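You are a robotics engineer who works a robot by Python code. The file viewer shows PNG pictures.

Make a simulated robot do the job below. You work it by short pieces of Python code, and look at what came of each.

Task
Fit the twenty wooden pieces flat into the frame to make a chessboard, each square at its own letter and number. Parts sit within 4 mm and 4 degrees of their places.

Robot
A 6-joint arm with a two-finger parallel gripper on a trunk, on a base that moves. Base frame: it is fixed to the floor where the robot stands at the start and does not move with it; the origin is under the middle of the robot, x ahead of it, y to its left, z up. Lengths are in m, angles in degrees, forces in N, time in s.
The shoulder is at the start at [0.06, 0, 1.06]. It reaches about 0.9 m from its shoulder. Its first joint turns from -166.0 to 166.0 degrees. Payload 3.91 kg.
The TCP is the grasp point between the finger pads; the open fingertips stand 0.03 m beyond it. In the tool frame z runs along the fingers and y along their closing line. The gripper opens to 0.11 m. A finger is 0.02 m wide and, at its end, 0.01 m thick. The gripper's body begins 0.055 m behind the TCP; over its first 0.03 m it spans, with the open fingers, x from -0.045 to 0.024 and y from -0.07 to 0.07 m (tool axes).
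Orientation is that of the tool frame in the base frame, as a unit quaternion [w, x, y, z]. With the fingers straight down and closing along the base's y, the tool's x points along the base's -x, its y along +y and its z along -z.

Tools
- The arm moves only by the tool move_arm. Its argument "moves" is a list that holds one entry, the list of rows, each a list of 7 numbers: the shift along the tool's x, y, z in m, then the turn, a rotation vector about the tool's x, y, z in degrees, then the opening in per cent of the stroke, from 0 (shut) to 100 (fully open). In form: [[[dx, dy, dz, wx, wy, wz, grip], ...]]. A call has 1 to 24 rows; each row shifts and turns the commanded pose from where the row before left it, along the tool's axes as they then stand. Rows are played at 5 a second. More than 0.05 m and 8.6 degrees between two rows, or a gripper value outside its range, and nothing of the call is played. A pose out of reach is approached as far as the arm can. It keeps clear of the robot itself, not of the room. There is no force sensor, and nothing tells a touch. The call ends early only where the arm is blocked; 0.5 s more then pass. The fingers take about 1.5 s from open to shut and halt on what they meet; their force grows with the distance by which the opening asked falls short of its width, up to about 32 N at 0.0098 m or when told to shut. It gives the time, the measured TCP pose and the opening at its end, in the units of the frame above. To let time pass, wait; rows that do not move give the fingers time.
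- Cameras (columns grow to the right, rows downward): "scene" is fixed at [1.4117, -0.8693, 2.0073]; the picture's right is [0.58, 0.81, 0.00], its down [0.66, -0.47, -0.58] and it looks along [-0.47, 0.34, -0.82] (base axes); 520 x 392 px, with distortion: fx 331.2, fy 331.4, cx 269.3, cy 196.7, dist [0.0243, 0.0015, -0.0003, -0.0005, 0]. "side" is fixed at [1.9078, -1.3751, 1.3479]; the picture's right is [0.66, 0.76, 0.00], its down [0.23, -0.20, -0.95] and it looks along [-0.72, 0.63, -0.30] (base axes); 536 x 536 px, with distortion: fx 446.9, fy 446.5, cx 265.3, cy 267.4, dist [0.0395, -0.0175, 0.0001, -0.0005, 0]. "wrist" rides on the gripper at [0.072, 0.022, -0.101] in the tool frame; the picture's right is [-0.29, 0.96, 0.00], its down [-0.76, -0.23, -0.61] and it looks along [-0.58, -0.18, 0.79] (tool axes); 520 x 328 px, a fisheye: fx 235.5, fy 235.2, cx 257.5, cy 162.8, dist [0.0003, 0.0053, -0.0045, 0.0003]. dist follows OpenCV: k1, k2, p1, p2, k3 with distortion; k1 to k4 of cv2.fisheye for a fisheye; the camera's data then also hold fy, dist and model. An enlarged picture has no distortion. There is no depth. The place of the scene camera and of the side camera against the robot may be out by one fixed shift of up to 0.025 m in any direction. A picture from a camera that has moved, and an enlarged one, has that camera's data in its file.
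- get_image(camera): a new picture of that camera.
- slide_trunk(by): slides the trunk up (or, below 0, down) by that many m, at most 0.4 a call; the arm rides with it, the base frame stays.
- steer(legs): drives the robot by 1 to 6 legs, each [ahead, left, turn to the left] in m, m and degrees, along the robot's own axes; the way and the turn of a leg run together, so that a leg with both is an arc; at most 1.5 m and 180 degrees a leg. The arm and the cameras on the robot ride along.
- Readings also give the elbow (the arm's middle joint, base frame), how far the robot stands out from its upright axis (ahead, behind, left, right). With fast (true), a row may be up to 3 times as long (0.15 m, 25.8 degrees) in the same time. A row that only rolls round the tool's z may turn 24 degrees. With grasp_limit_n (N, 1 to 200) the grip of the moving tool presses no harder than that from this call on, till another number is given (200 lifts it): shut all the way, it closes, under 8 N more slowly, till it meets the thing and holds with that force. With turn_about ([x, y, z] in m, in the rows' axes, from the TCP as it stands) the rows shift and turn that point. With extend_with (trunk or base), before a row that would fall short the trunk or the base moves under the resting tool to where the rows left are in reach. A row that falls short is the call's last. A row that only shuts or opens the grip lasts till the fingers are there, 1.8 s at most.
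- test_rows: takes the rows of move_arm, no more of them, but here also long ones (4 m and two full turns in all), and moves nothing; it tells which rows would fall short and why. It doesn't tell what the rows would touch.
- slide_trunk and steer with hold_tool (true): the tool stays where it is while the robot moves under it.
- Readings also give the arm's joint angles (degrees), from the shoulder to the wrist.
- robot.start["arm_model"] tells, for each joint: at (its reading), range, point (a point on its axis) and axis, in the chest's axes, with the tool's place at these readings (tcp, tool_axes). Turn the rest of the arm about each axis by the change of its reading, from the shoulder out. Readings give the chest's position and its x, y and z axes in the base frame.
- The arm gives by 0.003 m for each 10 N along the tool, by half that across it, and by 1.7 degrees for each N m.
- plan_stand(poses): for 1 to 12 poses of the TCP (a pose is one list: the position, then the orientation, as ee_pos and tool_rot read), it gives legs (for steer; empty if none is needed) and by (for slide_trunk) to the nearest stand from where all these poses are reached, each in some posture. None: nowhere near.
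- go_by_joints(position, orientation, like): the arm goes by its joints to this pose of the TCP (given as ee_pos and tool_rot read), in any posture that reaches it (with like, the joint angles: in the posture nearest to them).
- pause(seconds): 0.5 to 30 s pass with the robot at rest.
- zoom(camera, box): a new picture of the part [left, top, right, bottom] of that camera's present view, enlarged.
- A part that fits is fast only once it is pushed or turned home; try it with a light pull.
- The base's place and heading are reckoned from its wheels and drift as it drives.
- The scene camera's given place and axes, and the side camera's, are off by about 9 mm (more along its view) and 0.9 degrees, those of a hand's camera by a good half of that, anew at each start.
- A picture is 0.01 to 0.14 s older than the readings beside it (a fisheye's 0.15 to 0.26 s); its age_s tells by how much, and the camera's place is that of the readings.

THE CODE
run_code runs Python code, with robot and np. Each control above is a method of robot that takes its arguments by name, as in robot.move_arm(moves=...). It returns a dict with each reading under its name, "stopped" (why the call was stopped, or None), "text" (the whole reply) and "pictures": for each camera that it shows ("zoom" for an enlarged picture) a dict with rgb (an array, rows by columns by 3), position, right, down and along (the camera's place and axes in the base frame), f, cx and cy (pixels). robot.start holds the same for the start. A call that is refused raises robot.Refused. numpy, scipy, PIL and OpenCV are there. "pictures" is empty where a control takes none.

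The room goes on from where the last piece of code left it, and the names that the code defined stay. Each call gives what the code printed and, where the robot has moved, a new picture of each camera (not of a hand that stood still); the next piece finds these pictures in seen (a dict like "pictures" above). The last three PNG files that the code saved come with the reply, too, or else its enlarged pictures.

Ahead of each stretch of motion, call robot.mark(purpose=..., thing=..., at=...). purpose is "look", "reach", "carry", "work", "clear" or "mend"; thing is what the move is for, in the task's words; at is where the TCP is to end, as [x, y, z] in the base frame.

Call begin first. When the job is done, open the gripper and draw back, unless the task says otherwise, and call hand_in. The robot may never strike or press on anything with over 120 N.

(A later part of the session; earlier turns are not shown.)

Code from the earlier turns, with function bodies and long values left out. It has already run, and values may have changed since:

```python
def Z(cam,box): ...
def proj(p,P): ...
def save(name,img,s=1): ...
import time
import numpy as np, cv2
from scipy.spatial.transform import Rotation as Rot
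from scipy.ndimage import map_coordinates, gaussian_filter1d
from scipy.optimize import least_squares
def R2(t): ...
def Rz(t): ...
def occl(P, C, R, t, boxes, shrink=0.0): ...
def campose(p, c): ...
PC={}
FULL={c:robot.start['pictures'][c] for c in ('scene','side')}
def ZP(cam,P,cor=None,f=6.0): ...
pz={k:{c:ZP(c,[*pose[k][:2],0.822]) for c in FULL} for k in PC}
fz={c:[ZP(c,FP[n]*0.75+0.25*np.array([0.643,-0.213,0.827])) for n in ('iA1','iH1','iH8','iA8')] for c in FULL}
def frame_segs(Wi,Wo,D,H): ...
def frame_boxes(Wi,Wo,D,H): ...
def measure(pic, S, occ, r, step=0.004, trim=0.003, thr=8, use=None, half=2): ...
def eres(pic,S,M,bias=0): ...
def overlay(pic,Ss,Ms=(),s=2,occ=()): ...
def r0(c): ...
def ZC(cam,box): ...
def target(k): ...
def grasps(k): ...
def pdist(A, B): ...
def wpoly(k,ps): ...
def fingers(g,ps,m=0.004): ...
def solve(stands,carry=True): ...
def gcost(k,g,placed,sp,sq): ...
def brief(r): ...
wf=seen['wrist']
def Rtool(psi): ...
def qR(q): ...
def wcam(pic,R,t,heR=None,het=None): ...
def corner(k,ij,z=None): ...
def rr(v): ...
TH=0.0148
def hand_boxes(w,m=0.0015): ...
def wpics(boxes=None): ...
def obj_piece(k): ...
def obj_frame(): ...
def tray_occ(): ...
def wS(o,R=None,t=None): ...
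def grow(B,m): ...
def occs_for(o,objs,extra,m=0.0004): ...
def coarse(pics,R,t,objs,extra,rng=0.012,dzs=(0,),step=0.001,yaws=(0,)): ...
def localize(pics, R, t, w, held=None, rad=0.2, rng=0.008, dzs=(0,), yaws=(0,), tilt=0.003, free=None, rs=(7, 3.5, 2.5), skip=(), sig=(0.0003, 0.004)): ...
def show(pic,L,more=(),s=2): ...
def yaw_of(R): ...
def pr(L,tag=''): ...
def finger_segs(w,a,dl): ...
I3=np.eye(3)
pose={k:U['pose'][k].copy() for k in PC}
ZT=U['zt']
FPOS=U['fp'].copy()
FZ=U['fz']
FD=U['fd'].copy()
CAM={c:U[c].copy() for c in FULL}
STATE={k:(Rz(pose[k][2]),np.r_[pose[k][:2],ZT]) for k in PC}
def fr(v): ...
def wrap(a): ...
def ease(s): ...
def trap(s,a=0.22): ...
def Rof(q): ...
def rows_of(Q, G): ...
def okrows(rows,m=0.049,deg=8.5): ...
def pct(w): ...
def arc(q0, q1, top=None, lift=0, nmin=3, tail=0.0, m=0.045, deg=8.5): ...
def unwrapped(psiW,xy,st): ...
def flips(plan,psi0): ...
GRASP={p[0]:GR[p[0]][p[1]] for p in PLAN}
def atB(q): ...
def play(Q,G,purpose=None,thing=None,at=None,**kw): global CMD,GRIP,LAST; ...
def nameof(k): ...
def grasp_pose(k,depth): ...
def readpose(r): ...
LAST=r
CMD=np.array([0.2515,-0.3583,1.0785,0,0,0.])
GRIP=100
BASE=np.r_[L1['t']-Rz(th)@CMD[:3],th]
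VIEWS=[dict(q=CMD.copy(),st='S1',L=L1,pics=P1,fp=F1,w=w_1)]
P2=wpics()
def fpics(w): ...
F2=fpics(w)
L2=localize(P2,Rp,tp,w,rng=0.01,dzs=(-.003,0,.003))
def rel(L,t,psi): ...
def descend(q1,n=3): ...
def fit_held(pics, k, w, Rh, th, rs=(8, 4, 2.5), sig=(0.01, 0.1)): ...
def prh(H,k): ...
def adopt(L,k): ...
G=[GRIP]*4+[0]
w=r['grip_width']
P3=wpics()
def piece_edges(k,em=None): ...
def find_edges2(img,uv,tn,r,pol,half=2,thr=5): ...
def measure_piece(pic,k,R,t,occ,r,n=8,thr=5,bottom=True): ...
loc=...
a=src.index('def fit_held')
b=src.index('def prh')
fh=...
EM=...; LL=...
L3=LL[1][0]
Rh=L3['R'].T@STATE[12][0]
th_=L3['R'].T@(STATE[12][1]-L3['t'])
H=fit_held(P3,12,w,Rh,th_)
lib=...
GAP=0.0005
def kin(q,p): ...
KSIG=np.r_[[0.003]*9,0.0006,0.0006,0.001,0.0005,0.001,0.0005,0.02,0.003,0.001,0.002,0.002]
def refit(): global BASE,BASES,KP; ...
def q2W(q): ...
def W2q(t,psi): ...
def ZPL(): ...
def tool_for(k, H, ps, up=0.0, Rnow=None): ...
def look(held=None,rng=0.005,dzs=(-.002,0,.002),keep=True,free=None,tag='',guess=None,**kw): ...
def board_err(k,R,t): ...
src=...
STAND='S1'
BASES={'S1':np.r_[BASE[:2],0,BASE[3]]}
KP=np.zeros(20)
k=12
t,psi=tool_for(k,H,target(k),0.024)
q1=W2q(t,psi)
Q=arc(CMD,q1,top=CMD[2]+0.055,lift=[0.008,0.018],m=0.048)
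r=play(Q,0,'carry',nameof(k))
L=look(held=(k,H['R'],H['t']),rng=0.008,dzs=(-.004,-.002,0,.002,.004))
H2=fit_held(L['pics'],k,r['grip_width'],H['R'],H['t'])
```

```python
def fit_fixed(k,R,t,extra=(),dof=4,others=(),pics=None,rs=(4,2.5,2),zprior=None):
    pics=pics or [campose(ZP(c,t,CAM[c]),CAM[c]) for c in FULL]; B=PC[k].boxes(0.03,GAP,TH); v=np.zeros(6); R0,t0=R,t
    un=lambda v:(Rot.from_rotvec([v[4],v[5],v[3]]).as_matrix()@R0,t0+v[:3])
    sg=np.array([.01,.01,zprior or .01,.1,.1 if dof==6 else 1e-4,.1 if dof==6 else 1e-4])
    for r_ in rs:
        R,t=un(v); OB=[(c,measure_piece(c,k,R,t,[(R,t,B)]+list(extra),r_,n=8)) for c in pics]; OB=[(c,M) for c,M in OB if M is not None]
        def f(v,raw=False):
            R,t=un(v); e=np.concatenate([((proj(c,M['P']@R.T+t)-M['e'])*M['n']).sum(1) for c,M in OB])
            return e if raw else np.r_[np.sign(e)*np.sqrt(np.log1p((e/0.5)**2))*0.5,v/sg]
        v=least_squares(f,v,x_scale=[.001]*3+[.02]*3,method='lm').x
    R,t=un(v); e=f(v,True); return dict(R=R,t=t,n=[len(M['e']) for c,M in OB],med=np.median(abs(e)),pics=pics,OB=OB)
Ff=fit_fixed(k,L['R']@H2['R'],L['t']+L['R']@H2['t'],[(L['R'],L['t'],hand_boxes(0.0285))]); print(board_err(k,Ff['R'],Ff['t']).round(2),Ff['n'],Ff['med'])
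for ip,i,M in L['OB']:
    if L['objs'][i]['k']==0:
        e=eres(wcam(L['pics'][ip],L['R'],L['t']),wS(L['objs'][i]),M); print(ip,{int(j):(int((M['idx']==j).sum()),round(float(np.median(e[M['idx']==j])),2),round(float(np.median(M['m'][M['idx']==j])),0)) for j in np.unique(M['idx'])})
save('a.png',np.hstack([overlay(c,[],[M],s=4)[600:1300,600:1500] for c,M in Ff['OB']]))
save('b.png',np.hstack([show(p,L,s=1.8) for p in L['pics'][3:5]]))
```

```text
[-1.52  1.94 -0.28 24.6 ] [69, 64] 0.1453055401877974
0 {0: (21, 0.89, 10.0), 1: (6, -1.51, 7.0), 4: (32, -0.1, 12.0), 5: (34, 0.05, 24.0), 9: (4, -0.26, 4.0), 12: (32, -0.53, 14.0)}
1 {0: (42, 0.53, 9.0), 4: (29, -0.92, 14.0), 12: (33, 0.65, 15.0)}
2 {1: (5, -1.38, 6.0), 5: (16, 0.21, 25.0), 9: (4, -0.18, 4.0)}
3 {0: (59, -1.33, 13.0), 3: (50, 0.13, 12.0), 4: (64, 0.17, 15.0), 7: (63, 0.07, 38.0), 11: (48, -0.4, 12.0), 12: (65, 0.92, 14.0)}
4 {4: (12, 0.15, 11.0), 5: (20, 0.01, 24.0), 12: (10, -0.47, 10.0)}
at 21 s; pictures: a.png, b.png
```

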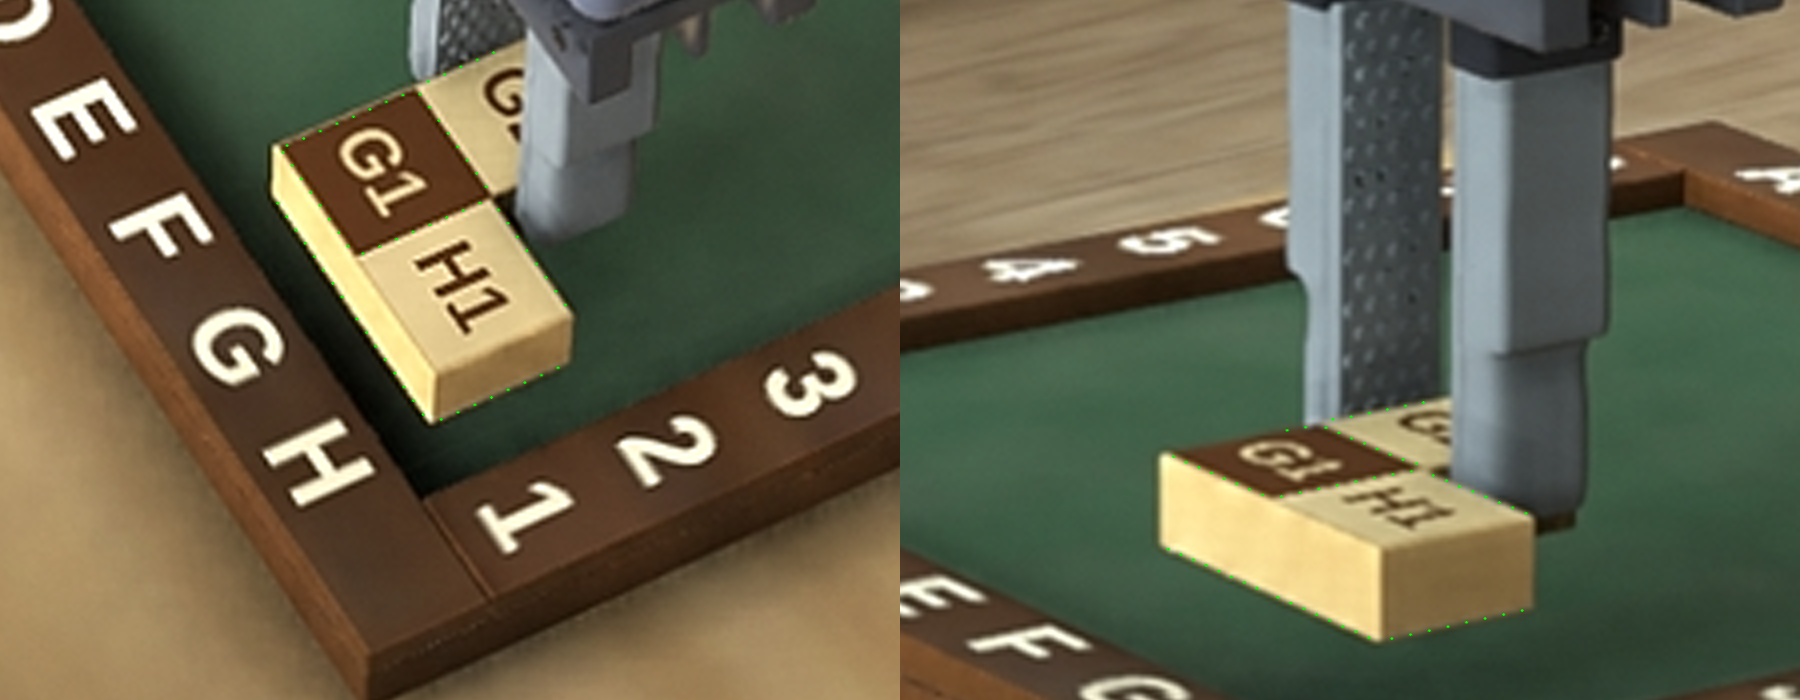

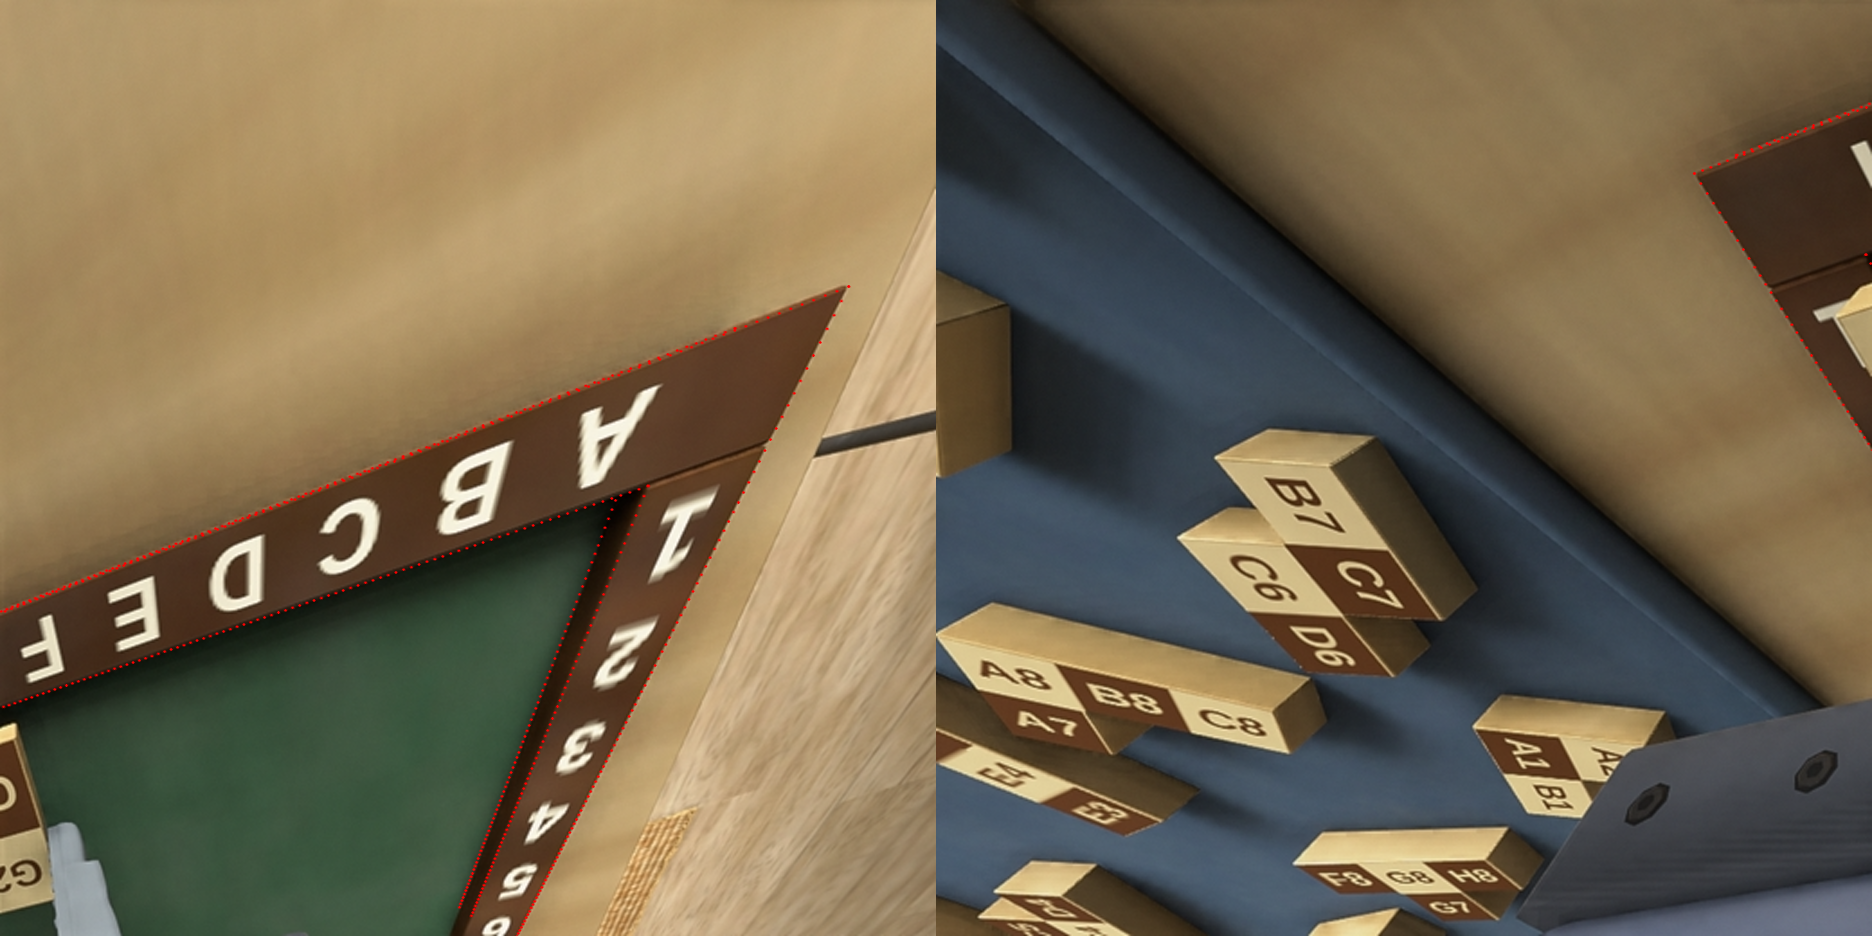

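```python
lib=r'''
LET=[(ch,i,s) for ch in (0,1) for i in range(8) for s in (-1,1)]
GL=np.zeros((2,8,2)); RC=0.133
def let_local(GL_=None,rc=None):
    GL_=GL if GL_ is None else GL_; rc=RC if rc is None else rc
    return np.array([np.r_[(np.array([(i-3.5)*0.03,s*rc]) if ch==0 else np.array([s*rc,(i-3.5)*0.03]))+GL_[ch,i],0] for ch,i,s in LET])
def measure_letters(pic,R,t,occ):
    Lc=let_local(np.zeros((2,8,2))); a=np.arange(-0.0105,0.01051,0.00015); X,Y=np.meshgrid(a,a); G=np.stack([X,Y,0*X],-1); H,W=pic['rgb'].shape[:2]; out=[]
    g=pic['rgb'][...,1:].astype(np.float32).mean(2)
    for n,c in enumerate(Lc):
        P=(G+c)@R.T+t; Pc=P[::20,::20].reshape(-1,3)
        if ((Pc-pic['position'])@pic['along']).min()<0.03: continue
        u=proj(pic,Pc)
        if u.min()<1 or u[:,0].max()>W-2 or u[:,1].max()>H-2: continue
        if any(occl(Pc,pic['position'],Ro,to,B).any() for Ro,to,B in occ): continue
        uv=proj(pic,P).astype(np.float32); im=cv2.remap(g,uv[...,0],uv[...,1],cv2.INTER_LINEAR)
        lo,hi=np.percentile(im,30),np.percentile(im,96)
        if hi-lo<50: continue
        w=np.clip(((im-lo)/(hi-lo)-0.3)/0.4,0,1); bd=np.r_[w[0],w[-1],w[:,0],w[:,-1]].mean()
        if bd>0.03 or not 0.08<w.mean()<0.5: continue
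        m=np.array([(w*X).sum(),(w*Y).sum(),0])/w.sum(); out.append((n,proj(pic,(m+c)@R.T+t)))
    if not out: return None
    return dict(n=np.array([o[0] for o in out]),e=np.array([o[1] for o in out]))
FN=np.array([[0,-1],[1,0],[0,1],[-1,0]],float)
def measure_frame(pic,R,t,occ,r,step=0.005):
    # only the frame's outline against the table, and the foot of the inner walls
    S=frame_segs(*FD); C=(pic['position']-t)@R; use=np.zeros(16,bool)
    for j in range(4):
        d=C[:2]@FN[j]-FD[1]/2
        use[4+j]=d<-0.008; use[12+j]=d>0.03*C[2]/0.15; use[8+j]=(FD[0]/2-C[:2]@FN[j])>0.3*C[2]
    if not use.any(): return None
    M=measure(pic,S@R.T+t,occ,r,step=step,trim=0.005,thr=3,use=use)
    if M is None or len(M['idx'])==0: return None
    M['P']=S[M['idx'],0]+(S[M['idx'],1]-S[M['idx'],0])*M['t'][:,None]; return M
'''
open('lib10.py','w').write(lib); exec(lib)
Lw=L; Hw=H2
WV=[dict(pics=Lw['pics'],R=Lw['R'],t=Lw['t'],w=0.0285)]
heldR,heldt=Lw['R']@Hw['R'],Lw['t']+Lw['R']@Hw['t']; heldpics=[ZP(c,heldt,CAM[c]) for c in FULL]
def bigba(iters=3):
    global CAM,ZT,FPOS,FZ,FD,GL,RC,pose,heldR,heldt
    for it in range(iters):
        S0={k:(Rz(pose[k][2]),np.r_[pose[k][:2],ZT]) for k in PC}; Rf,tf=Rz(FPOS[2]),np.r_[FPOS[:2],FZ]; OBS=[]
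        oc={k:(*S0[k],PC[k].boxes(0.03,GAP,TH)) for k in PC}; fo=(Rf,tf,frame_boxes(*FD)); V=WV[0]; hb=(V['R'],V['t'],hand_boxes(V['w'])); hp=(heldR,heldt,PC[12].boxes(0.03,GAP,TH))
        for ci,c in enumerate(FULL):
            for k in PC:
                near=[oc[j] for j in PC if np.linalg.norm(pose[j][:2]-pose[k][:2])<0.16]+[tray_occ()]
                OBS.append((c,pz[k][c],'p',k,measure_piece(campose(pz[k][c],CAM[c]),k,*S0[k],near,2.5)))
            for p_ in fz[c]:
                OBS.append((c,p_,'f',0,measure_frame(campose(p_,CAM[c]),Rf,tf,[fo],2.5,0.008))); OBS.append((c,p_,'l',0,measure_letters(campose(p_,CAM[c]),Rf,tf,[])))
            OBS.append((c,heldpics[ci],'h',12,measure_piece(campose(heldpics[ci],CAM[c]),12,heldR,heldt,[hp,hb],2.5)))
        for p_ in V['pics']:
            cw=wcam(p_,V['R'],V['t']); hp2=(heldR,heldt,grow(hp[2],0.001))
            OBS+=[('w',p_,'f',0,measure_frame(cw,Rf,tf,[fo,hb,hp2],3.5)),('w',p_,'l',0,measure_letters(cw,Rf,tf,[hb,hp2])),('w',p_,'h',12,measure_piece(cw,12,heldR,heldt,[hp,hb],3))]
        OBS=[o for o in OBS if o[4] is not None]
        x0=np.r_[CAM['scene'],CAM['side'],ZT,FPOS,FZ,FD,RC,GL.ravel(),np.zeros(12),np.concatenate([pose[k] for k in PC])]
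        def f(x,split=False):
            Rf,tf=Rz(x[15]),np.r_[x[13:15],x[16]]; Sf=frame_segs(*x[17:21])@Rf.T+tf; Ll=let_local(x[22:54].reshape(2,8,2),x[21])@Rf.T+tf
            Rw,tw=Rot.from_rotvec(x[57:60]).as_matrix()@V['R'],V['t']+x[54:57]; Rh,th=Rot.from_rotvec(x[63:66]).as_matrix()@heldR,heldt+x[60:63]; o=[]
            for c,p_,ty,k,M in OBS:
                cam=wcam(p_,Rw,tw) if c=='w' else campose(p_,x[:6] if c=='scene' else x[6:12])
                if ty=='f': o.append(eres(cam,Sf,M)*0.6)
                elif ty=='l': o.append((proj(cam,Ll[M['n']])-M['e']).ravel()*1.5)
                else:
                    ps=x[66+3*(k-1):][:3]; X=M['P']@Rh.T+th if ty=='h' else M['P']@Rz(ps[2]).T+[ps[0],ps[1],x[12]]
                    o.append(((proj(cam,X)-M['e'])*M['n']).sum(1))
            if split: return o
            e=np.concatenate(o)
            return np.r_[np.sign(e)*np.sqrt(np.log1p((e/0.5)**2))*0.5,(x[:12]-x0[:12])/0.003,x[22:54]/0.01,(x[17]-0.241)/0.003,Rw[:2,2]/0.01]
        x=least_squares(f,x0,x_scale='jac',method='lm',max_nfev=1500).x
        CAM={'scene':x[:6],'side':x[6:12]}; ZT=x[12]; FPOS=x[13:16]; FZ=x[16]; FD=x[17:21]; RC=x[21]; GL=x[22:54].reshape(2,8,2); pose={k:x[66+3*(k-1):][:3] for k in PC}
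        V['R'],V['t']=Rot.from_rotvec(x[57:60]).as_matrix()@V['R'],V['t']+x[54:57]; heldR,heldt=Rot.from_rotvec(x[63:66]).as_matrix()@heldR,heldt+x[60:63]
        print(np.r_[ZT,FZ,FPOS,FD,RC].round(5),board_err(12,heldR,heldt).round(2),np.degrees(V['R'][:2,2]).round(2))
    st={}
    for (c,p_,ty,k,M),e in zip(OBS,f(x,True)): st.setdefault((c,ty),[]).append(e)
    print({k:(len(np.concatenate(v)),round(float(np.median(abs(np.concatenate(v)))),2)) for k,v in st.items()})
    fe={}
    for (c,p_,ty,k,M),e in zip(OBS,f(x,True)):
        if ty=='f':
            for j,ee_ in zip(M['idx'],e): fe.setdefault((c,int(j)),[]).append(ee_/0.6)
    print({k:round(float(np.median(v)),2) for k,v in fe.items()})
old=dict(pose=dict(pose),CAM=dict(CAM),ZT=ZT,FPOS=FPOS,FZ=FZ,FD=FD)
t0=time.time(); bigba(); print(time.time()-t0); print((GL*1000).round(2).tolist()); print(CAM); print(np.abs([pose[k]-old['pose'][k] for k in PC]).max(0))
```

```text
[ 0.82909  0.82722  0.65312 -0.21236 -0.11219  0.24166  0.29188  0.00677
  0.01904  0.13335] [-2.11  1.94 -0.19 24.21] [-0.25 -0.3 ]
[ 0.82892  0.8271   0.65349 -0.2124  -0.11222  0.24165  0.29174  0.00676
  0.01908  0.13333] [-2.21  2.01 -0.18 24.18] [-0.23 -0.29]
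[ 0.82894  0.82714  0.65366 -0.21248 -0.11223  0.24166  0.29168  0.00677
  0.01909  0.13333] [-2.25  2.04 -0.18 24.18] [-0.22 -0.3 ]
{('scene', 'p'): (1928, 0.13), ('scene', 'f'): (467, 0.17), ('scene', 'l'): (142, 0.12), ('scene', 'h'): (65, 0.14), ('side', 'p'): (1642, 0.15), ('side', 'f'): (603, 0.15), ('side', 'l'): (188, 0.17), ('side', 'h'): (59, 0.11), ('w', 'f'): (111, 0.15), ('w', 'l'): (30, 1.57), ('w', 'h'): (162, 0.18)}
{('scene', 6): -0.31, ('scene', 7): -0.19, ('scene', 10): -0.25, ('scene', 11): 0.24, ('scene', 12): -0.23, ('scene', 13): 0.3, ('side', 6): 0.56, ('side', 7): 0.29, ('side', 10): -0.39, ('side', 11): 0.18, ('side', 12): -0.06, ('side', 13): 0.03, ('w', 5): -0.46, ('w', 9): 0.38, ('w', 7): 0.09, ('w', 11): 0.33}
196.77665162086487
[[[-0.99, -0.21], [-1.38, 0.43], [-1.72, 0.34], [-1.17, 0.35], [-1.72, 0.28], [-1.84, 1.56], [-0.84, -0.02], [-0.14, 0.3]], [[-0.75, -0.83], [-0.72, -0.35], [-0.35, 0.21], [-0.09, -0.06], [-0.86, 0.65], [-0.97, 0.4], [-0.58, 2.52], [-0.82, 0.56]]]
{'scene': array([-0.00289523,  0.00370805, -0.00040249,  0.0055359 , -0.0132556 ,
        0.00107484]), 'side': array([ 0.00312132, -0.00376477,  0.00069909,  0.00178819, -0.0020791 ,
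        0.00058488])}
[0.00126826 0.00414476 0.01187065]
at 21 s; pictures: 137_zoom.png, 138_zoom.png
```

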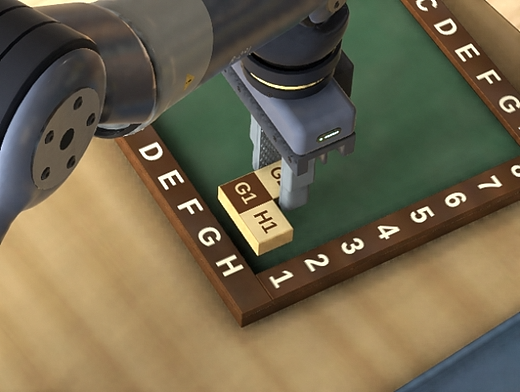

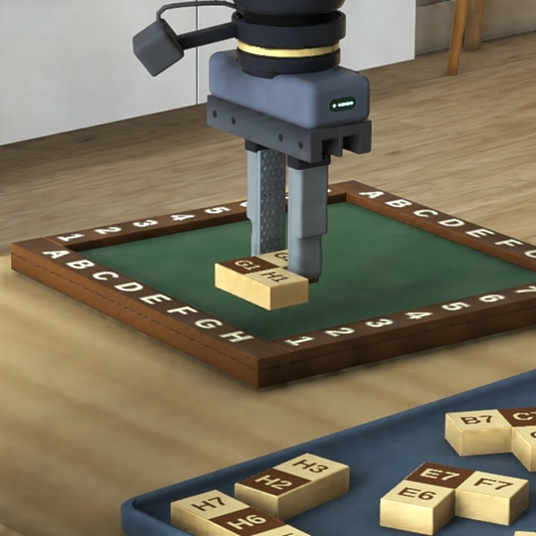

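```python
LZ=0.0003
def let_local(GL_=None,rc=None,lz=None):
    GL_=GL if GL_ is None else GL_; rc=RC if rc is None else rc; lz=LZ if lz is None else lz
    return np.array([np.r_[(np.array([(i-3.5)*0.03,s*rc]) if ch==0 else np.array([s*rc,(i-3.5)*0.03]))+GL_[ch,i],lz] for ch,i,s in LET])
def bigba(iters=2):
    global CAM,ZT,FPOS,FZ,FD,GL,RC,pose,heldR,heldt,LZ,FB
    for it in range(iters):
        S0={k:(Rz(pose[k][2]),np.r_[pose[k][:2],ZT]) for k in PC}; Rf,tf=Rz(FPOS[2]),np.r_[FPOS[:2],FZ]; OBS=[]
        oc={k:(*S0[k],PC[k].boxes(0.03,GAP,TH)) for k in PC}; fo=(Rf,tf,frame_boxes(*FD)); V=WV[0]; hb=(V['R'],V['t'],hand_boxes(V['w'])); hp=(heldR,heldt,PC[12].boxes(0.03,GAP,TH))
        for ci,c in enumerate(FULL):
            for k in PC:
                near=[oc[j] for j in PC if np.linalg.norm(pose[j][:2]-pose[k][:2])<0.16]+[tray_occ()]
                OBS.append((c,pz[k][c],'p',k,measure_piece(campose(pz[k][c],CAM[c]),k,*S0[k],near,2.5)))
            for p_ in fz[c]:
                OBS.append((c,p_,'f',0,measure_frame(campose(p_,CAM[c]),Rf,tf,[fo],2.5,0.008))); OBS.append((c,p_,'l',0,measure_letters(campose(p_,CAM[c]),Rf,tf,[])))
            OBS.append((c,heldpics[ci],'h',12,measure_piece(campose(heldpics[ci],CAM[c]),12,heldR,heldt,[hp,hb],2.5)))
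        for p_ in V['pics']:
            cw=wcam(p_,V['R'],V['t']); hp2=(heldR,heldt,grow(hp[2],0.001))
            OBS+=[('w',p_,'f',0,measure_frame(cw,Rf,tf,[fo,hb,hp2],3.5)),('w',p_,'l',0,measure_letters(cw,Rf,tf,[hb,hp2])),('w',p_,'h',12,measure_piece(cw,12,heldR,heldt,[hp,hb],3))]
            for k in (7,8,9,17): OBS.append(('w',p_,'p',k,measure_piece(cw,k,*S0[k],list(oc.values())+[hb,hp2,tray_occ()],3.5)))
        OBS=[o for o in OBS if o[4] is not None]
        x0=np.r_[CAM['scene'],CAM['side'],ZT,FPOS,FZ,FD,RC,GL.ravel(),np.zeros(12),np.concatenate([pose[k] for k in PC]),LZ,0,0]
        def f(x,split=False):
            Rf,tf=Rz(x[15]),np.r_[x[13:15],x[16]]; Sf=frame_segs(*x[17:21])@Rf.T+tf; Ll=let_local(x[22:54].reshape(2,8,2),x[21],x[126])@Rf.T+tf
            Rw,tw=Rot.from_rotvec(x[57:60]).as_matrix()@V['R'],V['t']+x[54:57]; Rh,th=Rot.from_rotvec(x[63:66]).as_matrix()@heldR,heldt+x[60:63]; o=[]
            base={'w':wcam(wf,Rw,tw),'scene':campose(FULL['scene'],x[:6]),'side':campose(FULL['side'],x[6:12])}
            for c,p_,ty,k,M in OBS:
                cam={**p_,**{n:base[c][n] for n in ('position','right','down','along')}}
                if ty=='f': o.append(eres(cam,Sf,M,x[127])*0.6)
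                elif ty=='l': o.append((proj(cam,Ll[M['n']])-M['e']).ravel()*(1.5 if c!='w' else 1))
                else:
                    ps=x[66+3*(k-1):][:3]; X=M['P']@Rh.T+th if ty=='h' else M['P']@Rz(ps[2]).T+[ps[0],ps[1],x[12]]
                    o.append(((proj(cam,X)-M['e'])*M['n']).sum(1))
            if split: return o
            e=np.concatenate(o)
            return np.r_[np.sign(e)*np.sqrt(np.log1p((e/0.5)**2))*0.5,(x[:12]-x0[:12])/0.003,x[22:54]/0.01,(x[17]-0.241)/0.003,Rw[:2,2]/0.01,x[128]]
        x=x0.copy()
        for gn in range(6):
            r0=f(x); J=np.stack([(f(x+1e-6*np.eye(len(x))[i])-r0)/1e-6 for i in range(len(x))],1); x=x-np.linalg.lstsq(J,r0,rcond=None)[0]
        CAM={'scene':x[:6],'side':x[6:12]}; ZT=x[12]; FPOS=x[13:16]; FZ=x[16]; FD=x[17:21]; RC=x[21]; GL=x[22:54].reshape(2,8,2); pose={k:x[66+3*(k-1):][:3] for k in PC}; LZ=x[126]; FB=x[127]
        V['R'],V['t']=Rot.from_rotvec(x[57:60]).as_matrix()@V['R'],V['t']+x[54:57]; heldR,heldt=Rot.from_rotvec(x[63:66]).as_matrix()@heldR,heldt+x[60:63]
        print(np.r_[ZT,FZ,FPOS,FD,RC,LZ,FB].round(5),board_err(12,heldR,heldt).round(2),np.degrees(V['R'][:2,2]).round(2),(f(x)**2).sum())
    st={};fe={}
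    for (c,p_,ty,k,M),e in zip(OBS,f(x,True)):
        st.setdefault((c,ty),[]).append(e)
        if ty=='f':
            for j,ee_ in zip(M['idx'],e): fe.setdefault((c,int(j)),[]).append(ee_/0.6)
        if (c,ty)==('w','l'): print([LET[n] for n in M['n']],e.round(1))
    print({k:(len(np.concatenate(v)),round(float(np.median(abs(np.concatenate(v)))),2)) for k,v in st.items()})
    print({k:round(float(np.median(v)),2) for k,v in fe.items()})
t0=time.time(); bigba(); print(time.time()-t0); print((GL*1000).round(2).tolist()); print(CAM)
save('a.png',np.zeros((8,8,3)))
```

```text
[ 0.83414  0.83151  0.66029 -0.20642 -0.11413  0.2411   0.29188  0.00587
  0.01797  0.13328  0.00088 -0.49445] [-2.44  1.74 -0.36 24.01] [-0.16 -0.3 ] 935.6428778853439
[ 0.83898  0.83622  0.66669 -0.20108 -0.11599  0.24101  0.29188  0.00571
  0.01779  0.13328  0.00102 -0.56543] [-2.48  1.7  -0.35 23.97] [-0.15 -0.31] 928.6583303474532
[(0, 6, -1), (0, 7, -1)] [ 12.7 -36.7  12.  -34.4]
[(0, 3, -1), (0, 4, -1), (0, 5, -1)] [ 15.5 -43.1  14.5 -40.6  13.2 -38.3]
[(0, 0, -1), (0, 1, -1), (0, 2, -1), (0, 3, -1), (0, 4, -1), (1, 0, -1), (1, 1, -1), (1, 2, -1), (1, 3, -1), (1, 4, -1)] [  9.6 -23.    8.6 -21.5   7.6 -20.1   7.1 -18.9   6.5 -17.8   9.4 -21.3
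   8.2 -17.9   7.3 -15.4   6.7 -13.4   6.4 -11.9]
{('scene', 'p'): (1927, 0.12), ('scene', 'f'): (468, 0.11), ('scene', 'l'): (142, 0.2), ('scene', 'h'): (64, 9.59), ('side', 'p'): (1643, 0.15), ('side', 'f'): (604, 0.08), ('side', 'l'): (188, 0.14), ('side', 'h'): (58, 11.08), ('w', 'f'): (112, 0.83), ('w', 'l'): (30, 13.95), ('w', 'h'): (162, 0.2), ('w', 'p'): (229, 13.63)}
{('scene', 6): -0.18, ('scene', 7): 0.19, ('scene', 10): 0.1, ('scene', 11): -0.1, ('scene', 12): 0.07, ('scene', 13): 0.44, ('side', 6): -0.02, ('side', 7): -0.07, ('side', 10): 0.17, ('side', 11): -0.13, ('side', 12): -0.03, ('side', 13): -0.07, ('w', 5): -22.9, ('w', 9): -22.94, ('w', 7): -0.16, ('w', 11): 1.32}
23.605005979537964
[[[-0.52, -0.36], [-0.86, 0.21], [-1.24, 0.14], [-0.83, 0.22], [-1.44, 0.2], [-1.57, 1.48], [-0.63, -0.07], [-0.06, 0.38]], [[-0.09, -1.12], [-0.06, -0.63], [0.25, -0.04], [0.5, -0.29], [-0.34, 0.44], [-0.53, 0.23], [-0.17, 2.38], [-0.46, 0.44]]]
{'scene': array([ 0.0069716 ,  0.0098731 ,  0.00833786,  0.00754318, -0.01389758,
       -0.00275876]), 'side': array([ 0.01144188,  0.00256587,  0.01045459,  0.00215143, -0.00231636,
       -0.003408  ])}
at 21 s; pictures: a.png
```

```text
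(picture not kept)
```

```python
pose=dict(old['pose']); CAM=dict(old['CAM']); ZT=old['ZT']; FPOS=old['FPOS'].copy(); FZ=old['FZ']; FD=old['FD'].copy(); LZ=0.0005
WV=[dict(pics=Lw['pics'],R=Lw['R'],t=Lw['t'],w=0.0285)]; heldR,heldt=Lw['R']@Hw['R'],Lw['t']+Lw['R']@Hw['t']
def irls(f,x,ndat,c=0.5,n=6,scales=(6,3,1.5,1,1,1)):
    # f gives data residuals (first ndat) and priors; Cauchy weights on the data
    for s in scales:
        r0=f(x); J=np.stack([(f(x+1e-6*e)-r0)/1e-6 for e in np.eye(len(x))],1); w=np.ones(len(r0)); w[:ndat]=1/np.sqrt(1+(r0[:ndat]/(c*s))**2)
        Jw=J*w[:,None]; x=x-np.linalg.lstsq(Jw,r0*w,rcond=None)[0]
    return x,Jw
def bigba(iters=2):
    global CAM,ZT,FPOS,FZ,FD,GL,RC,pose,heldR,heldt,LZ,FB
    for it in range(iters):
        S0={k:(Rz(pose[k][2]),np.r_[pose[k][:2],ZT]) for k in PC}; Rf,tf=Rz(FPOS[2]),np.r_[FPOS[:2],FZ]; OBS=[]
        oc={k:(*S0[k],PC[k].boxes(0.03,GAP,TH)) for k in PC}; fo=(Rf,tf,frame_boxes(*FD)); V=WV[0]; hb=(V['R'],V['t'],hand_boxes(V['w'])); hp=(heldR,heldt,PC[12].boxes(0.03,GAP,TH))
        for ci,c in enumerate(FULL):
            for k in PC:
                near=[oc[j] for j in PC if np.linalg.norm(pose[j][:2]-pose[k][:2])<0.16]+[tray_occ()]
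                OBS.append((c,pz[k][c],'p',k,measure_piece(campose(pz[k][c],CAM[c]),k,*S0[k],near,2.5)))
            for p_ in fz[c]:
                OBS.append((c,p_,'f',0,measure_frame(campose(p_,CAM[c]),Rf,tf,[fo],2.5,0.008))); OBS.append((c,p_,'l',0,measure_letters(campose(p_,CAM[c]),Rf,tf,[])))
            OBS.append((c,heldpics[ci],'h',12,measure_piece(campose(heldpics[ci],CAM[c]),12,heldR,heldt,[hp,hb],3)))
        for p_ in V['pics']:
            cw=wcam(p_,V['R'],V['t']); hp2=(heldR,heldt,grow(hp[2],0.001))
            OBS+=[('w',p_,'f',0,measure_frame(cw,Rf,tf,[fo,hb,hp2],3.5)),('w',p_,'l',0,measure_letters(cw,Rf,tf,[hb,hp2])),('w',p_,'h',12,measure_piece(cw,12,heldR,heldt,[hp,hb],3))]
            for k in (7,8,9,17): OBS.append(('w',p_,'p',k,measure_piece(cw,k,*S0[k],list(oc.values())+[hb,hp2,tray_occ()],4)))
        OBS=[o for o in OBS if o[4] is not None]
        x0=np.r_[CAM['scene'],CAM['side'],ZT,FPOS,FZ,FD,RC,GL.ravel(),np.zeros(12),np.concatenate([pose[k] for k in PC]),LZ,0]
        def f(x,split=False):
            Rf,tf=Rz(x[15]),np.r_[x[13:15],x[16]]; Sf=frame_segs(*x[17:21])@Rf.T+tf; Ll=let_local(x[22:54].reshape(2,8,2),x[21],x[126])@Rf.T+tf
            Rw,tw=Rot.from_rotvec(x[57:60]).as_matrix()@V['R'],V['t']+x[54:57]; Rh,th=Rot.from_rotvec(x[63:66]).as_matrix()@heldR,heldt+x[60:63]; o=[]
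            base={'w':wcam(wf,Rw,tw),'scene':campose(FULL['scene'],x[:6]),'side':campose(FULL['side'],x[6:12])}
            for c,p_,ty,k,M in OBS:
                cam={**p_,**{n:base[c][n] for n in ('position','right','down','along')}}
                if ty=='f': o.append(eres(cam,Sf,M,x[127])*0.6)
                elif ty=='l': o.append((proj(cam,Ll[M['n']])-M['e']).ravel()*(1.5 if c!='w' else 1))
                else:
                    ps=x[66+3*(k-1):][:3]; X=M['P']@Rh.T+th if ty=='h' else M['P']@Rz(ps[2]).T+[ps[0],ps[1],x[12]]
                    o.append(((proj(cam,X)-M['e'])*M['n']).sum(1))
            if split: return o
            return np.r_[np.concatenate(o),(x[12:16]-x0[12:16])/1e-6,x[22:54]/0.01,(x[17]-0.241)/0.003,Rw[:2,2]/0.01]
        x,_=irls(f,x0,len(np.concatenate(f(x0,True))))
        CAM={'scene':x[:6],'side':x[6:12]}; ZT=x[12]; FPOS=x[13:16]; FZ=x[16]; FD=x[17:21]; RC=x[21]; GL=x[22:54].reshape(2,8,2); pose={k:x[66+3*(k-1):][:3] for k in PC}; LZ=x[126]; FB=x[127]
        V['R'],V['t']=Rot.from_rotvec(x[57:60]).as_matrix()@V['R'],V['t']+x[54:57]; heldR,heldt=Rot.from_rotvec(x[63:66]).as_matrix()@heldR,heldt+x[60:63]
        print(np.r_[ZT,FZ,FPOS,FD,RC,LZ,FB].round(5),board_err(12,heldR,heldt).round(2),np.degrees(V['R'][:2,2]).round(2))
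    st={};fe={}
    for (c,p_,ty,k,M),e in zip(OBS,f(x,True)):
        st.setdefault((c,ty),[]).append(e)
        if ty=='f':
            for j,ee_ in zip(M['idx'],e): fe.setdefault((c,int(j)),[]).append(ee_/0.6)
        if (c,ty)==('w','l'): print([LET[n] for n in M['n']],e.round(1))
    print({k:(len(np.concatenate(v)),round(float(np.median(abs(np.concatenate(v)))),2)) for k,v in st.items()})
    print({k:round(float(np.median(v)),2) for k,v in fe.items()})
t0=time.time(); bigba(3); print(time.time()-t0); print((GL*1000).round(2).tolist()); print(CAM)
```

```text
[ 0.83184  0.82919  0.65356 -0.21496 -0.11276  0.24109  0.29202  0.00589
  0.01799  0.1333   0.00088 -0.45843] [-2.43  1.49 -0.32 24.1 ] [-0.15 -0.3 ]
[ 0.83184  0.82906  0.65356 -0.21496 -0.11276  0.24098  0.29192  0.0057
  0.01779  0.1333   0.00102 -0.55974] [-2.48  1.56 -0.32 24.01] [-0.14 -0.3 ]
[ 0.83184  0.82907  0.65356 -0.21496 -0.11276  0.24099  0.29188  0.0057
  0.01779  0.1333   0.00102 -0.56645] [-2.49  1.58 -0.32 24.  ] [-0.14 -0.3 ]
[(0, 6, -1), (0, 7, -1)] [-0.3 -1.3 -0.2 -0.9]
[(0, 3, -1), (0, 4, -1), (0, 5, -1)] [-0.4 -2.2 -0.2 -2.  -0.4 -2.1]
[(0, 0, -1), (0, 1, -1), (0, 2, -1), (0, 3, -1), (0, 4, -1), (1, 0, -1), (1, 1, -1), (1, 2, -1), (1, 3, -1), (1, 4, -1)] [-0.1 -0.9  0.1 -1.  -0.1 -0.9  0.1 -0.8  0.  -0.7  0.1 -1.3  0.1 -0.9
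  0.2 -0.7  0.2 -0.3  0.5 -0.2]
{('scene', 'p'): (1927, 0.13), ('scene', 'f'): (469, 0.1), ('scene', 'l'): (142, 0.19), ('scene', 'h'): (64, 0.53), ('side', 'p'): (1644, 0.15), ('side', 'f'): (604, 0.08), ('side', 'l'): (188, 0.13), ('side', 'h'): (57, 0.19), ('w', 'f'): (112, 0.11), ('w', 'l'): (30, 0.36), ('w', 'h'): (162, 0.2), ('w', 'p'): (231, 0.23)}
{('scene', 6): -0.17, ('scene', 7): 0.18, ('scene', 10): 0.12, ('scene', 11): -0.13, ('scene', 12): 0.08, ('scene', 13): 0.42, ('side', 6): -0.01, ('side', 7): -0.07, ('side', 10): 0.17, ('side', 11): -0.13, ('side', 12): -0.02, ('side', 13): -0.09, ('w', 5): -0.17, ('w', 9): -0.31, ('w', 7): -0.11, ('w', 11): 0.05}
30.409889459609985
[[[-0.54, -0.34], [-0.87, 0.22], [-1.25, 0.15], [-0.82, 0.24], [-1.4, 0.21], [-1.53, 1.48], [-0.57, -0.06], [0.0, 0.38]], [[-0.15, -1.08], [-0.11, -0.59], [0.23, -0.01], [0.49, -0.26], [-0.32, 0.45], [-0.5, 0.24], [-0.13, 2.38], [-0.4, 0.44]]]
{'scene': array([-0.00387027, -0.00068472,  0.0021242 ,  0.00670026, -0.01394554,
        0.00051432]), 'side': array([ 0.00251671, -0.00743318,  0.0036778 ,  0.00199061, -0.00233391,
       -0.00012174])}
at 21 s; pictures: none, as the robot has not moved
```

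```python
za=Z('wrist',[125,50,205,130]); zb=Z('wrist',[270,0,350,80])
save('a.png',np.hstack([za['rgb'],zb['rgb']]).astype(float)**0.7*5.2,1.9)
```

```text
at 21 s; pictures: a.png
```

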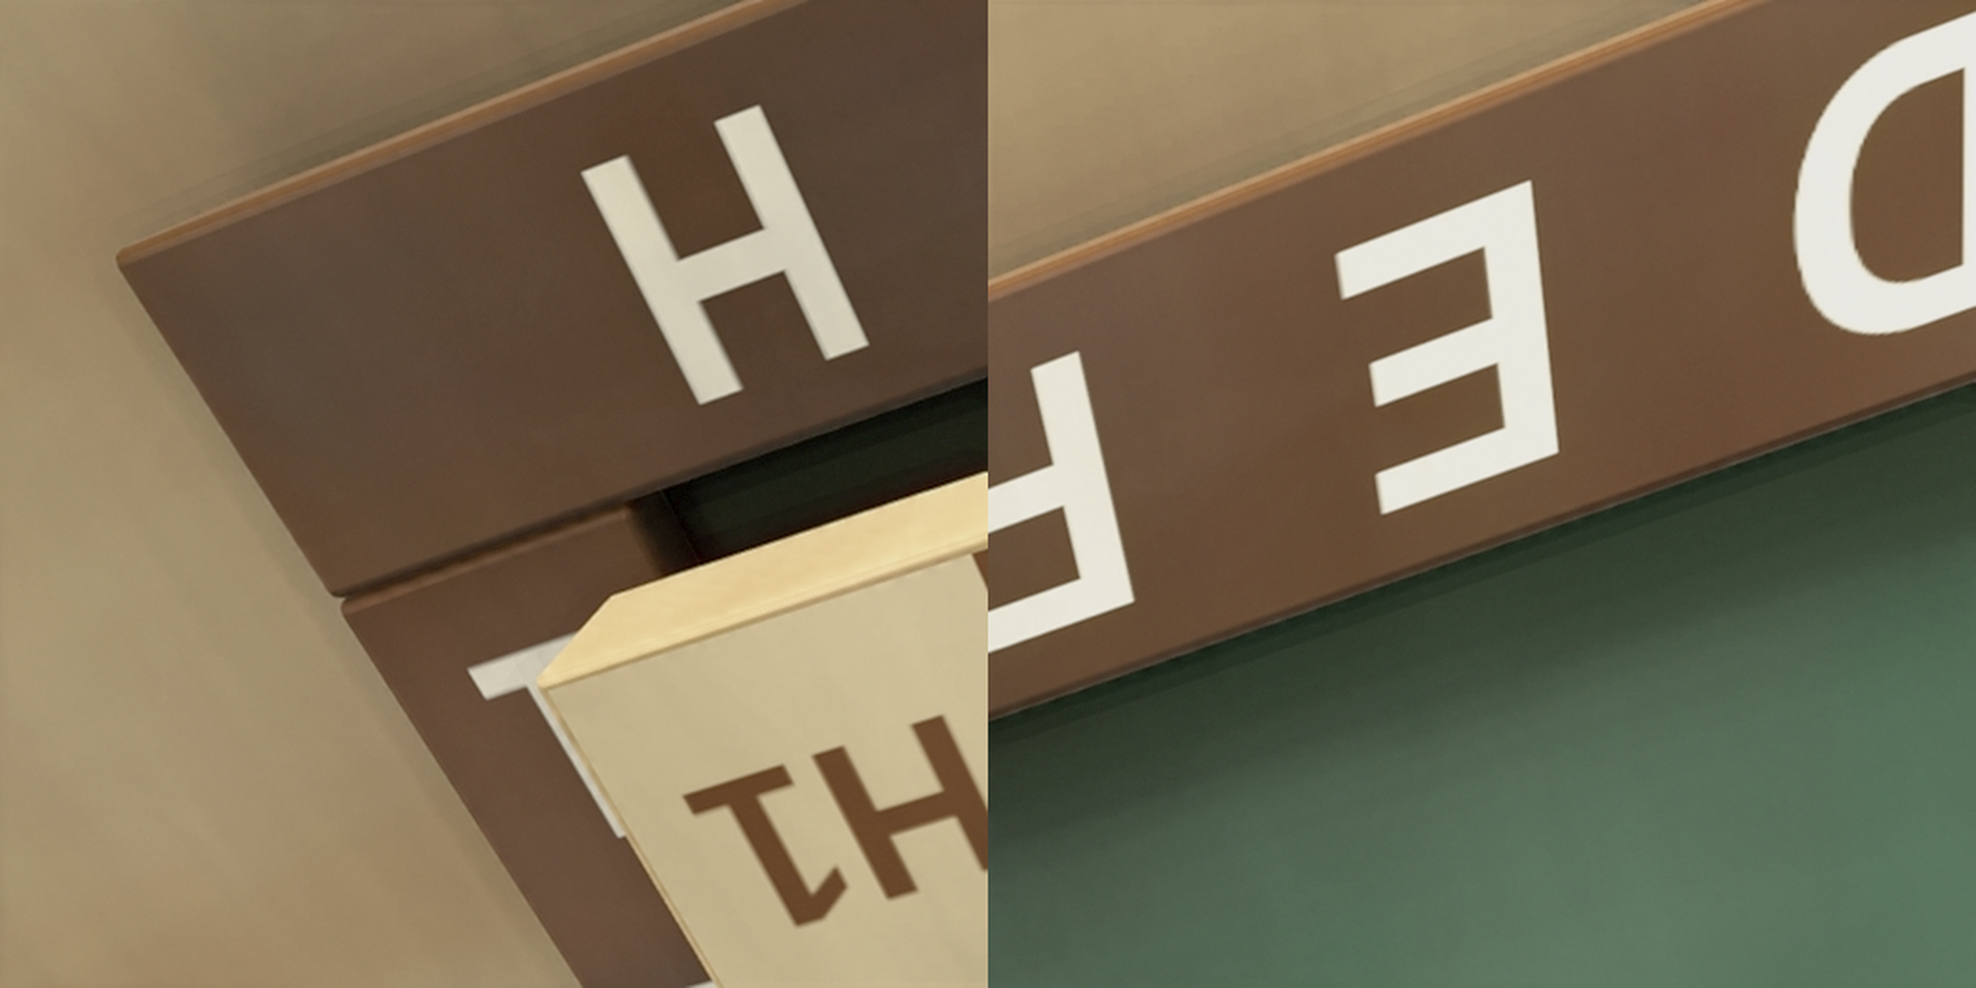

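```python
lib=r'''
RHO=0.001
def frame_view_segs(C,fd=None,rho=None):
    # visible outline of the rounded bars as seen from C (frame axes); rows as in frame_segs
    Wi,Wo,D,H=FD if fd is None else fd; rho=RHO if rho is None else rho; S=frame_segs(Wi,Wo,D,H); use=np.zeros(16,bool)
    for j in range(4):
        n=FN[j]; a=C[:2]@n
        def sil(row,cx,cz,x0,z0,sx):
            d=np.array([a-cx,C[2]-cz]); d/=np.linalg.norm(d); m=np.array([d[1],-d[0]])*sx
            S[row]+=np.r_[n*(cx+rho*m[0]-x0),cz+rho*m[1]-z0]
        sil(4+j,Wo/2-rho,-rho,Wo/2,0,1); sil(12+j,Wo/2-rho,-H+rho,Wo/2,-H,1); sil(j,Wi/2+rho,-rho,Wi/2,0,-1); sil(8+j,Wi/2+rho,-D+rho,Wi/2,-D,-1)
        use[4+j]=a-Wo/2<-0.004; use[12+j]=a-Wo/2>0.2*C[2]; use[j]=a-Wi/2>0.004; use[8+j]=(Wi/2-a)>0.3*C[2]
    return S,use
def measure_frame(pic,R,t,occ,r,step=0.005,inner=True):
    S,use=frame_view_segs((pic['position']-t)@R)
    if not inner: use[:4]=False
    if not use.any(): return None
    M=measure(pic,S@R.T+t,[(a,b,grow(B,-0.0007)) if i==0 else (a,b,B) for i,(a,b,B) in enumerate(occ)],r,step=step,trim=0.005,thr=3,use=use)
    if M is None or len(M['idx'])==0: return None
    M['P']=S[M['idx'],0]+(S[M['idx'],1]-S[M['idx'],0])*M['t'][:,None]; return M
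'''
open('lib11.py','w').write(lib); exec(lib)
import inspect
FZ=0.8299; FD=np.array([0.2416,0.2916,0.007,0.019]); LZ=0.0002
def bigba(iters=2):
    global CAM,ZT,FPOS,FZ,FD,GL,RC,pose,heldR,heldt,LZ,FB,RHO
    for it in range(iters):
        S0={k:(Rz(pose[k][2]),np.r_[pose[k][:2],ZT]) for k in PC}; Rf,tf=Rz(FPOS[2]),np.r_[FPOS[:2],FZ]; OBS=[]
        oc={k:(*S0[k],PC[k].boxes(0.03,GAP,TH)) for k in PC}; fo=(Rf,tf,frame_boxes(*FD)); V=WV[0]; hb=(V['R'],V['t'],hand_boxes(V['w'])); hp=(heldR,heldt,PC[12].boxes(0.03,GAP,TH))
        for ci,c in enumerate(FULL):
            for k in PC:
                near=[oc[j] for j in PC if np.linalg.norm(pose[j][:2]-pose[k][:2])<0.16]+[tray_occ()]
                OBS.append((c,pz[k][c],'p',k,measure_piece(campose(pz[k][c],CAM[c]),k,*S0[k],near,2.5)))
            for p_ in fz[c]:
                OBS.append((c,p_,'f',0,measure_frame(campose(p_,CAM[c]),Rf,tf,[fo],2.5,0.008))); OBS.append((c,p_,'l',0,measure_letters(campose(p_,CAM[c]),Rf,tf,[])))
            OBS.append((c,heldpics[ci],'h',12,measure_piece(campose(heldpics[ci],CAM[c]),12,heldR,heldt,[hp,hb],3)))
        for p_ in V['pics']+[za,zb]:
            cw=wcam(p_,V['R'],V['t']); hp2=(heldR,heldt,grow(hp[2],0.001))
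            OBS+=[('w',p_,'f',0,measure_frame(cw,Rf,tf,[fo,hb,hp2],4)),('w',p_,'l',0,measure_letters(cw,Rf,tf,[hb,hp2])),('w',p_,'h',12,measure_piece(cw,12,heldR,heldt,[hp,hb],3))]
            for k in (7,8,9,17): OBS.append(('w',p_,'p',k,measure_piece(cw,k,*S0[k],list(oc.values())+[hb,hp2,tray_occ()],4)))
        OBS=[o for o in OBS if o[4] is not None]
        x0=np.r_[CAM['scene'],CAM['side'],ZT,FPOS,FZ,FD,RC,GL.ravel(),np.zeros(12),np.concatenate([pose[k] for k in PC]),LZ,0,RHO]
        def f(x,split=False):
            Rf,tf=Rz(x[15]),np.r_[x[13:15],x[16]]; Ll=let_local(x[22:54].reshape(2,8,2),x[21],x[126])@Rf.T+tf
            Rw,tw=Rot.from_rotvec(x[57:60]).as_matrix()@V['R'],V['t']+x[54:57]; Rh,th=Rot.from_rotvec(x[63:66]).as_matrix()@heldR,heldt+x[60:63]; o=[]
            base={'w':wcam(wf,Rw,tw),'scene':campose(FULL['scene'],x[:6]),'side':campose(FULL['side'],x[6:12])}
            Sf={c:frame_view_segs((b['position']-tf)@Rf,x[17:21],x[128])[0]@Rf.T+tf for c,b in base.items()}
            for c,p_,ty,k,M in OBS:
                cam={**p_,**{n:base[c][n] for n in ('position','right','down','along')}}
                if ty=='f': o.append(eres(cam,Sf[c],M,x[127])*0.5)
                elif ty=='l': o.append((proj(cam,Ll[M['n']])-M['e']).ravel()*(1.5 if c!='w' else 1))
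                else:
                    ps=x[66+3*(k-1):][:3]; X=M['P']@Rh.T+th if ty=='h' else M['P']@Rz(ps[2]).T+[ps[0],ps[1],x[12]]
                    o.append(((proj(cam,X)-M['e'])*M['n']).sum(1)*(0.3 if (c,ty)==('w','p') else 1))
            if split: return o
            return np.r_[np.concatenate(o),(x[12:16]-x0[12:16])/1e-6,x[22:54]/0.01,(x[126]-0.0002)/0.00003,(x[128]-0.001)/0.0001,Rw[:2,2]/0.01]
        x,_=irls(f,x0,len(np.concatenate(f(x0,True))))
        CAM={'scene':x[:6],'side':x[6:12]}; ZT=x[12]; FPOS=x[13:16]; FZ=x[16]; FD=x[17:21]; RC=x[21]; GL=x[22:54].reshape(2,8,2); pose={k:x[66+3*(k-1):][:3] for k in PC}; LZ=x[126]; FB=x[127]; RHO=x[128]
        V['R'],V['t']=Rot.from_rotvec(x[57:60]).as_matrix()@V['R'],V['t']+x[54:57]; heldR,heldt=Rot.from_rotvec(x[63:66]).as_matrix()@heldR,heldt+x[60:63]
        print(np.r_[ZT,FZ,FPOS,FD,RC,LZ,FB,RHO].round(5),board_err(12,heldR,heldt).round(2),np.degrees(V['R'][:2,2]).round(2))
    st={};fe={}
    for (c,p_,ty,k,M),e in zip(OBS,f(x,True)):
        st.setdefault((c,ty),[]).append(e)
        if ty=='f':
            for j,ee_ in zip(M['idx'],e): fe.setdefault((c,int(j)),[]).append(ee_/0.5)
        if (c,ty)==('w','l'): print(e.round(1))
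    print({k:(len(np.concatenate(v)),round(float(np.median(abs(np.concatenate(v)))),2)) for k,v in st.items()})
    print({k:round(float(np.median(v)),2) for k,v in fe.items()})
bigba(3); print((GL*1000).round(2).tolist())
```

```text
[ 8.3184e-01  8.2974e-01  6.5356e-01 -2.1496e-01 -1.1276e-01  2.4102e-01
  2.9218e-01  6.7400e-03  1.8860e-02  1.3331e-01  2.2000e-04 -3.6652e-01
  1.0400e-03] [-2.58  1.85 -0.21 24.35] [-0.16 -0.36]
[ 8.3184e-01  8.2974e-01  6.5356e-01 -2.1496e-01 -1.1276e-01  2.4102e-01
  2.9220e-01  6.7400e-03  1.8850e-02  1.3331e-01  2.2000e-04 -3.6916e-01
  1.0400e-03] [-2.58  1.85 -0.21 24.34] [-0.16 -0.35]
[ 8.3184e-01  8.2974e-01  6.5356e-01 -2.1496e-01 -1.1276e-01  2.4102e-01
  2.9220e-01  6.7400e-03  1.8850e-02  1.3331e-01  2.2000e-04 -3.6920e-01
  1.0400e-03] [-2.58  1.85 -0.21 24.34] [-0.16 -0.35]
[ 0.1 -1.7  0.1 -1.2]
[-0.1 -1.9 -0.1 -1.6  0.1 -2.3]
[-0.3 -0.4  0.1 -0.6  0.  -0.6  0.2 -0.7  0.1 -0.5 -0.1 -0.8  0.  -0.6
  0.1 -0.6  0.1 -0.2  0.4 -0.2]
[ 0.1 -3.2]
[ 0.3 -3.2]
{('scene', 'p'): (1928, 0.13), ('scene', 'f'): (625, 0.07), ('scene', 'l'): (142, 0.17), ('scene', 'h'): (64, 0.4), ('side', 'p'): (1646, 0.15), ('side', 'f'): (789, 0.08), ('side', 'l'): (188, 0.18), ('side', 'h'): (57, 0.16), ('w', 'f'): (215, 0.1), ('w', 'l'): (34, 0.26), ('w', 'h'): (173, 0.25), ('w', 'p'): (229, 0.08)}
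{('scene', 0): 0.05, ('scene', 1): 0.09, ('scene', 6): -0.25, ('scene', 7): -0.08, ('scene', 10): 0.02, ('scene', 11): 0.11, ('scene', 12): 0.08, ('scene', 13): 0.39, ('side', 0): -0.2, ('side', 1): -0.27, ('side', 6): 0.22, ('side', 7): 0.21, ('side', 10): -0.06, ('side', 11): -0.09, ('side', 12): -0.07, ('side', 13): -0.03, ('w', 0): 0.03, ('w', 5): 0.06, ('w', 9): 0.87, ('w', 7): -0.29, ('w', 11): 0.26}
[[[-0.93, -0.08], [-1.24, 0.49], [-1.58, 0.4], [-1.08, 0.46], [-1.56, 0.45], [-1.74, 1.65], [-0.76, 0.08], [-0.13, 0.54]], [[-0.59, -0.79], [-0.53, -0.31], [-0.14, 0.24], [0.11, -0.0], [-0.68, 0.71], [-0.85, 0.5], [-0.48, 2.64], [-0.73, 0.69]]]
at 21 s; pictures: none, as the robot has not moved
```

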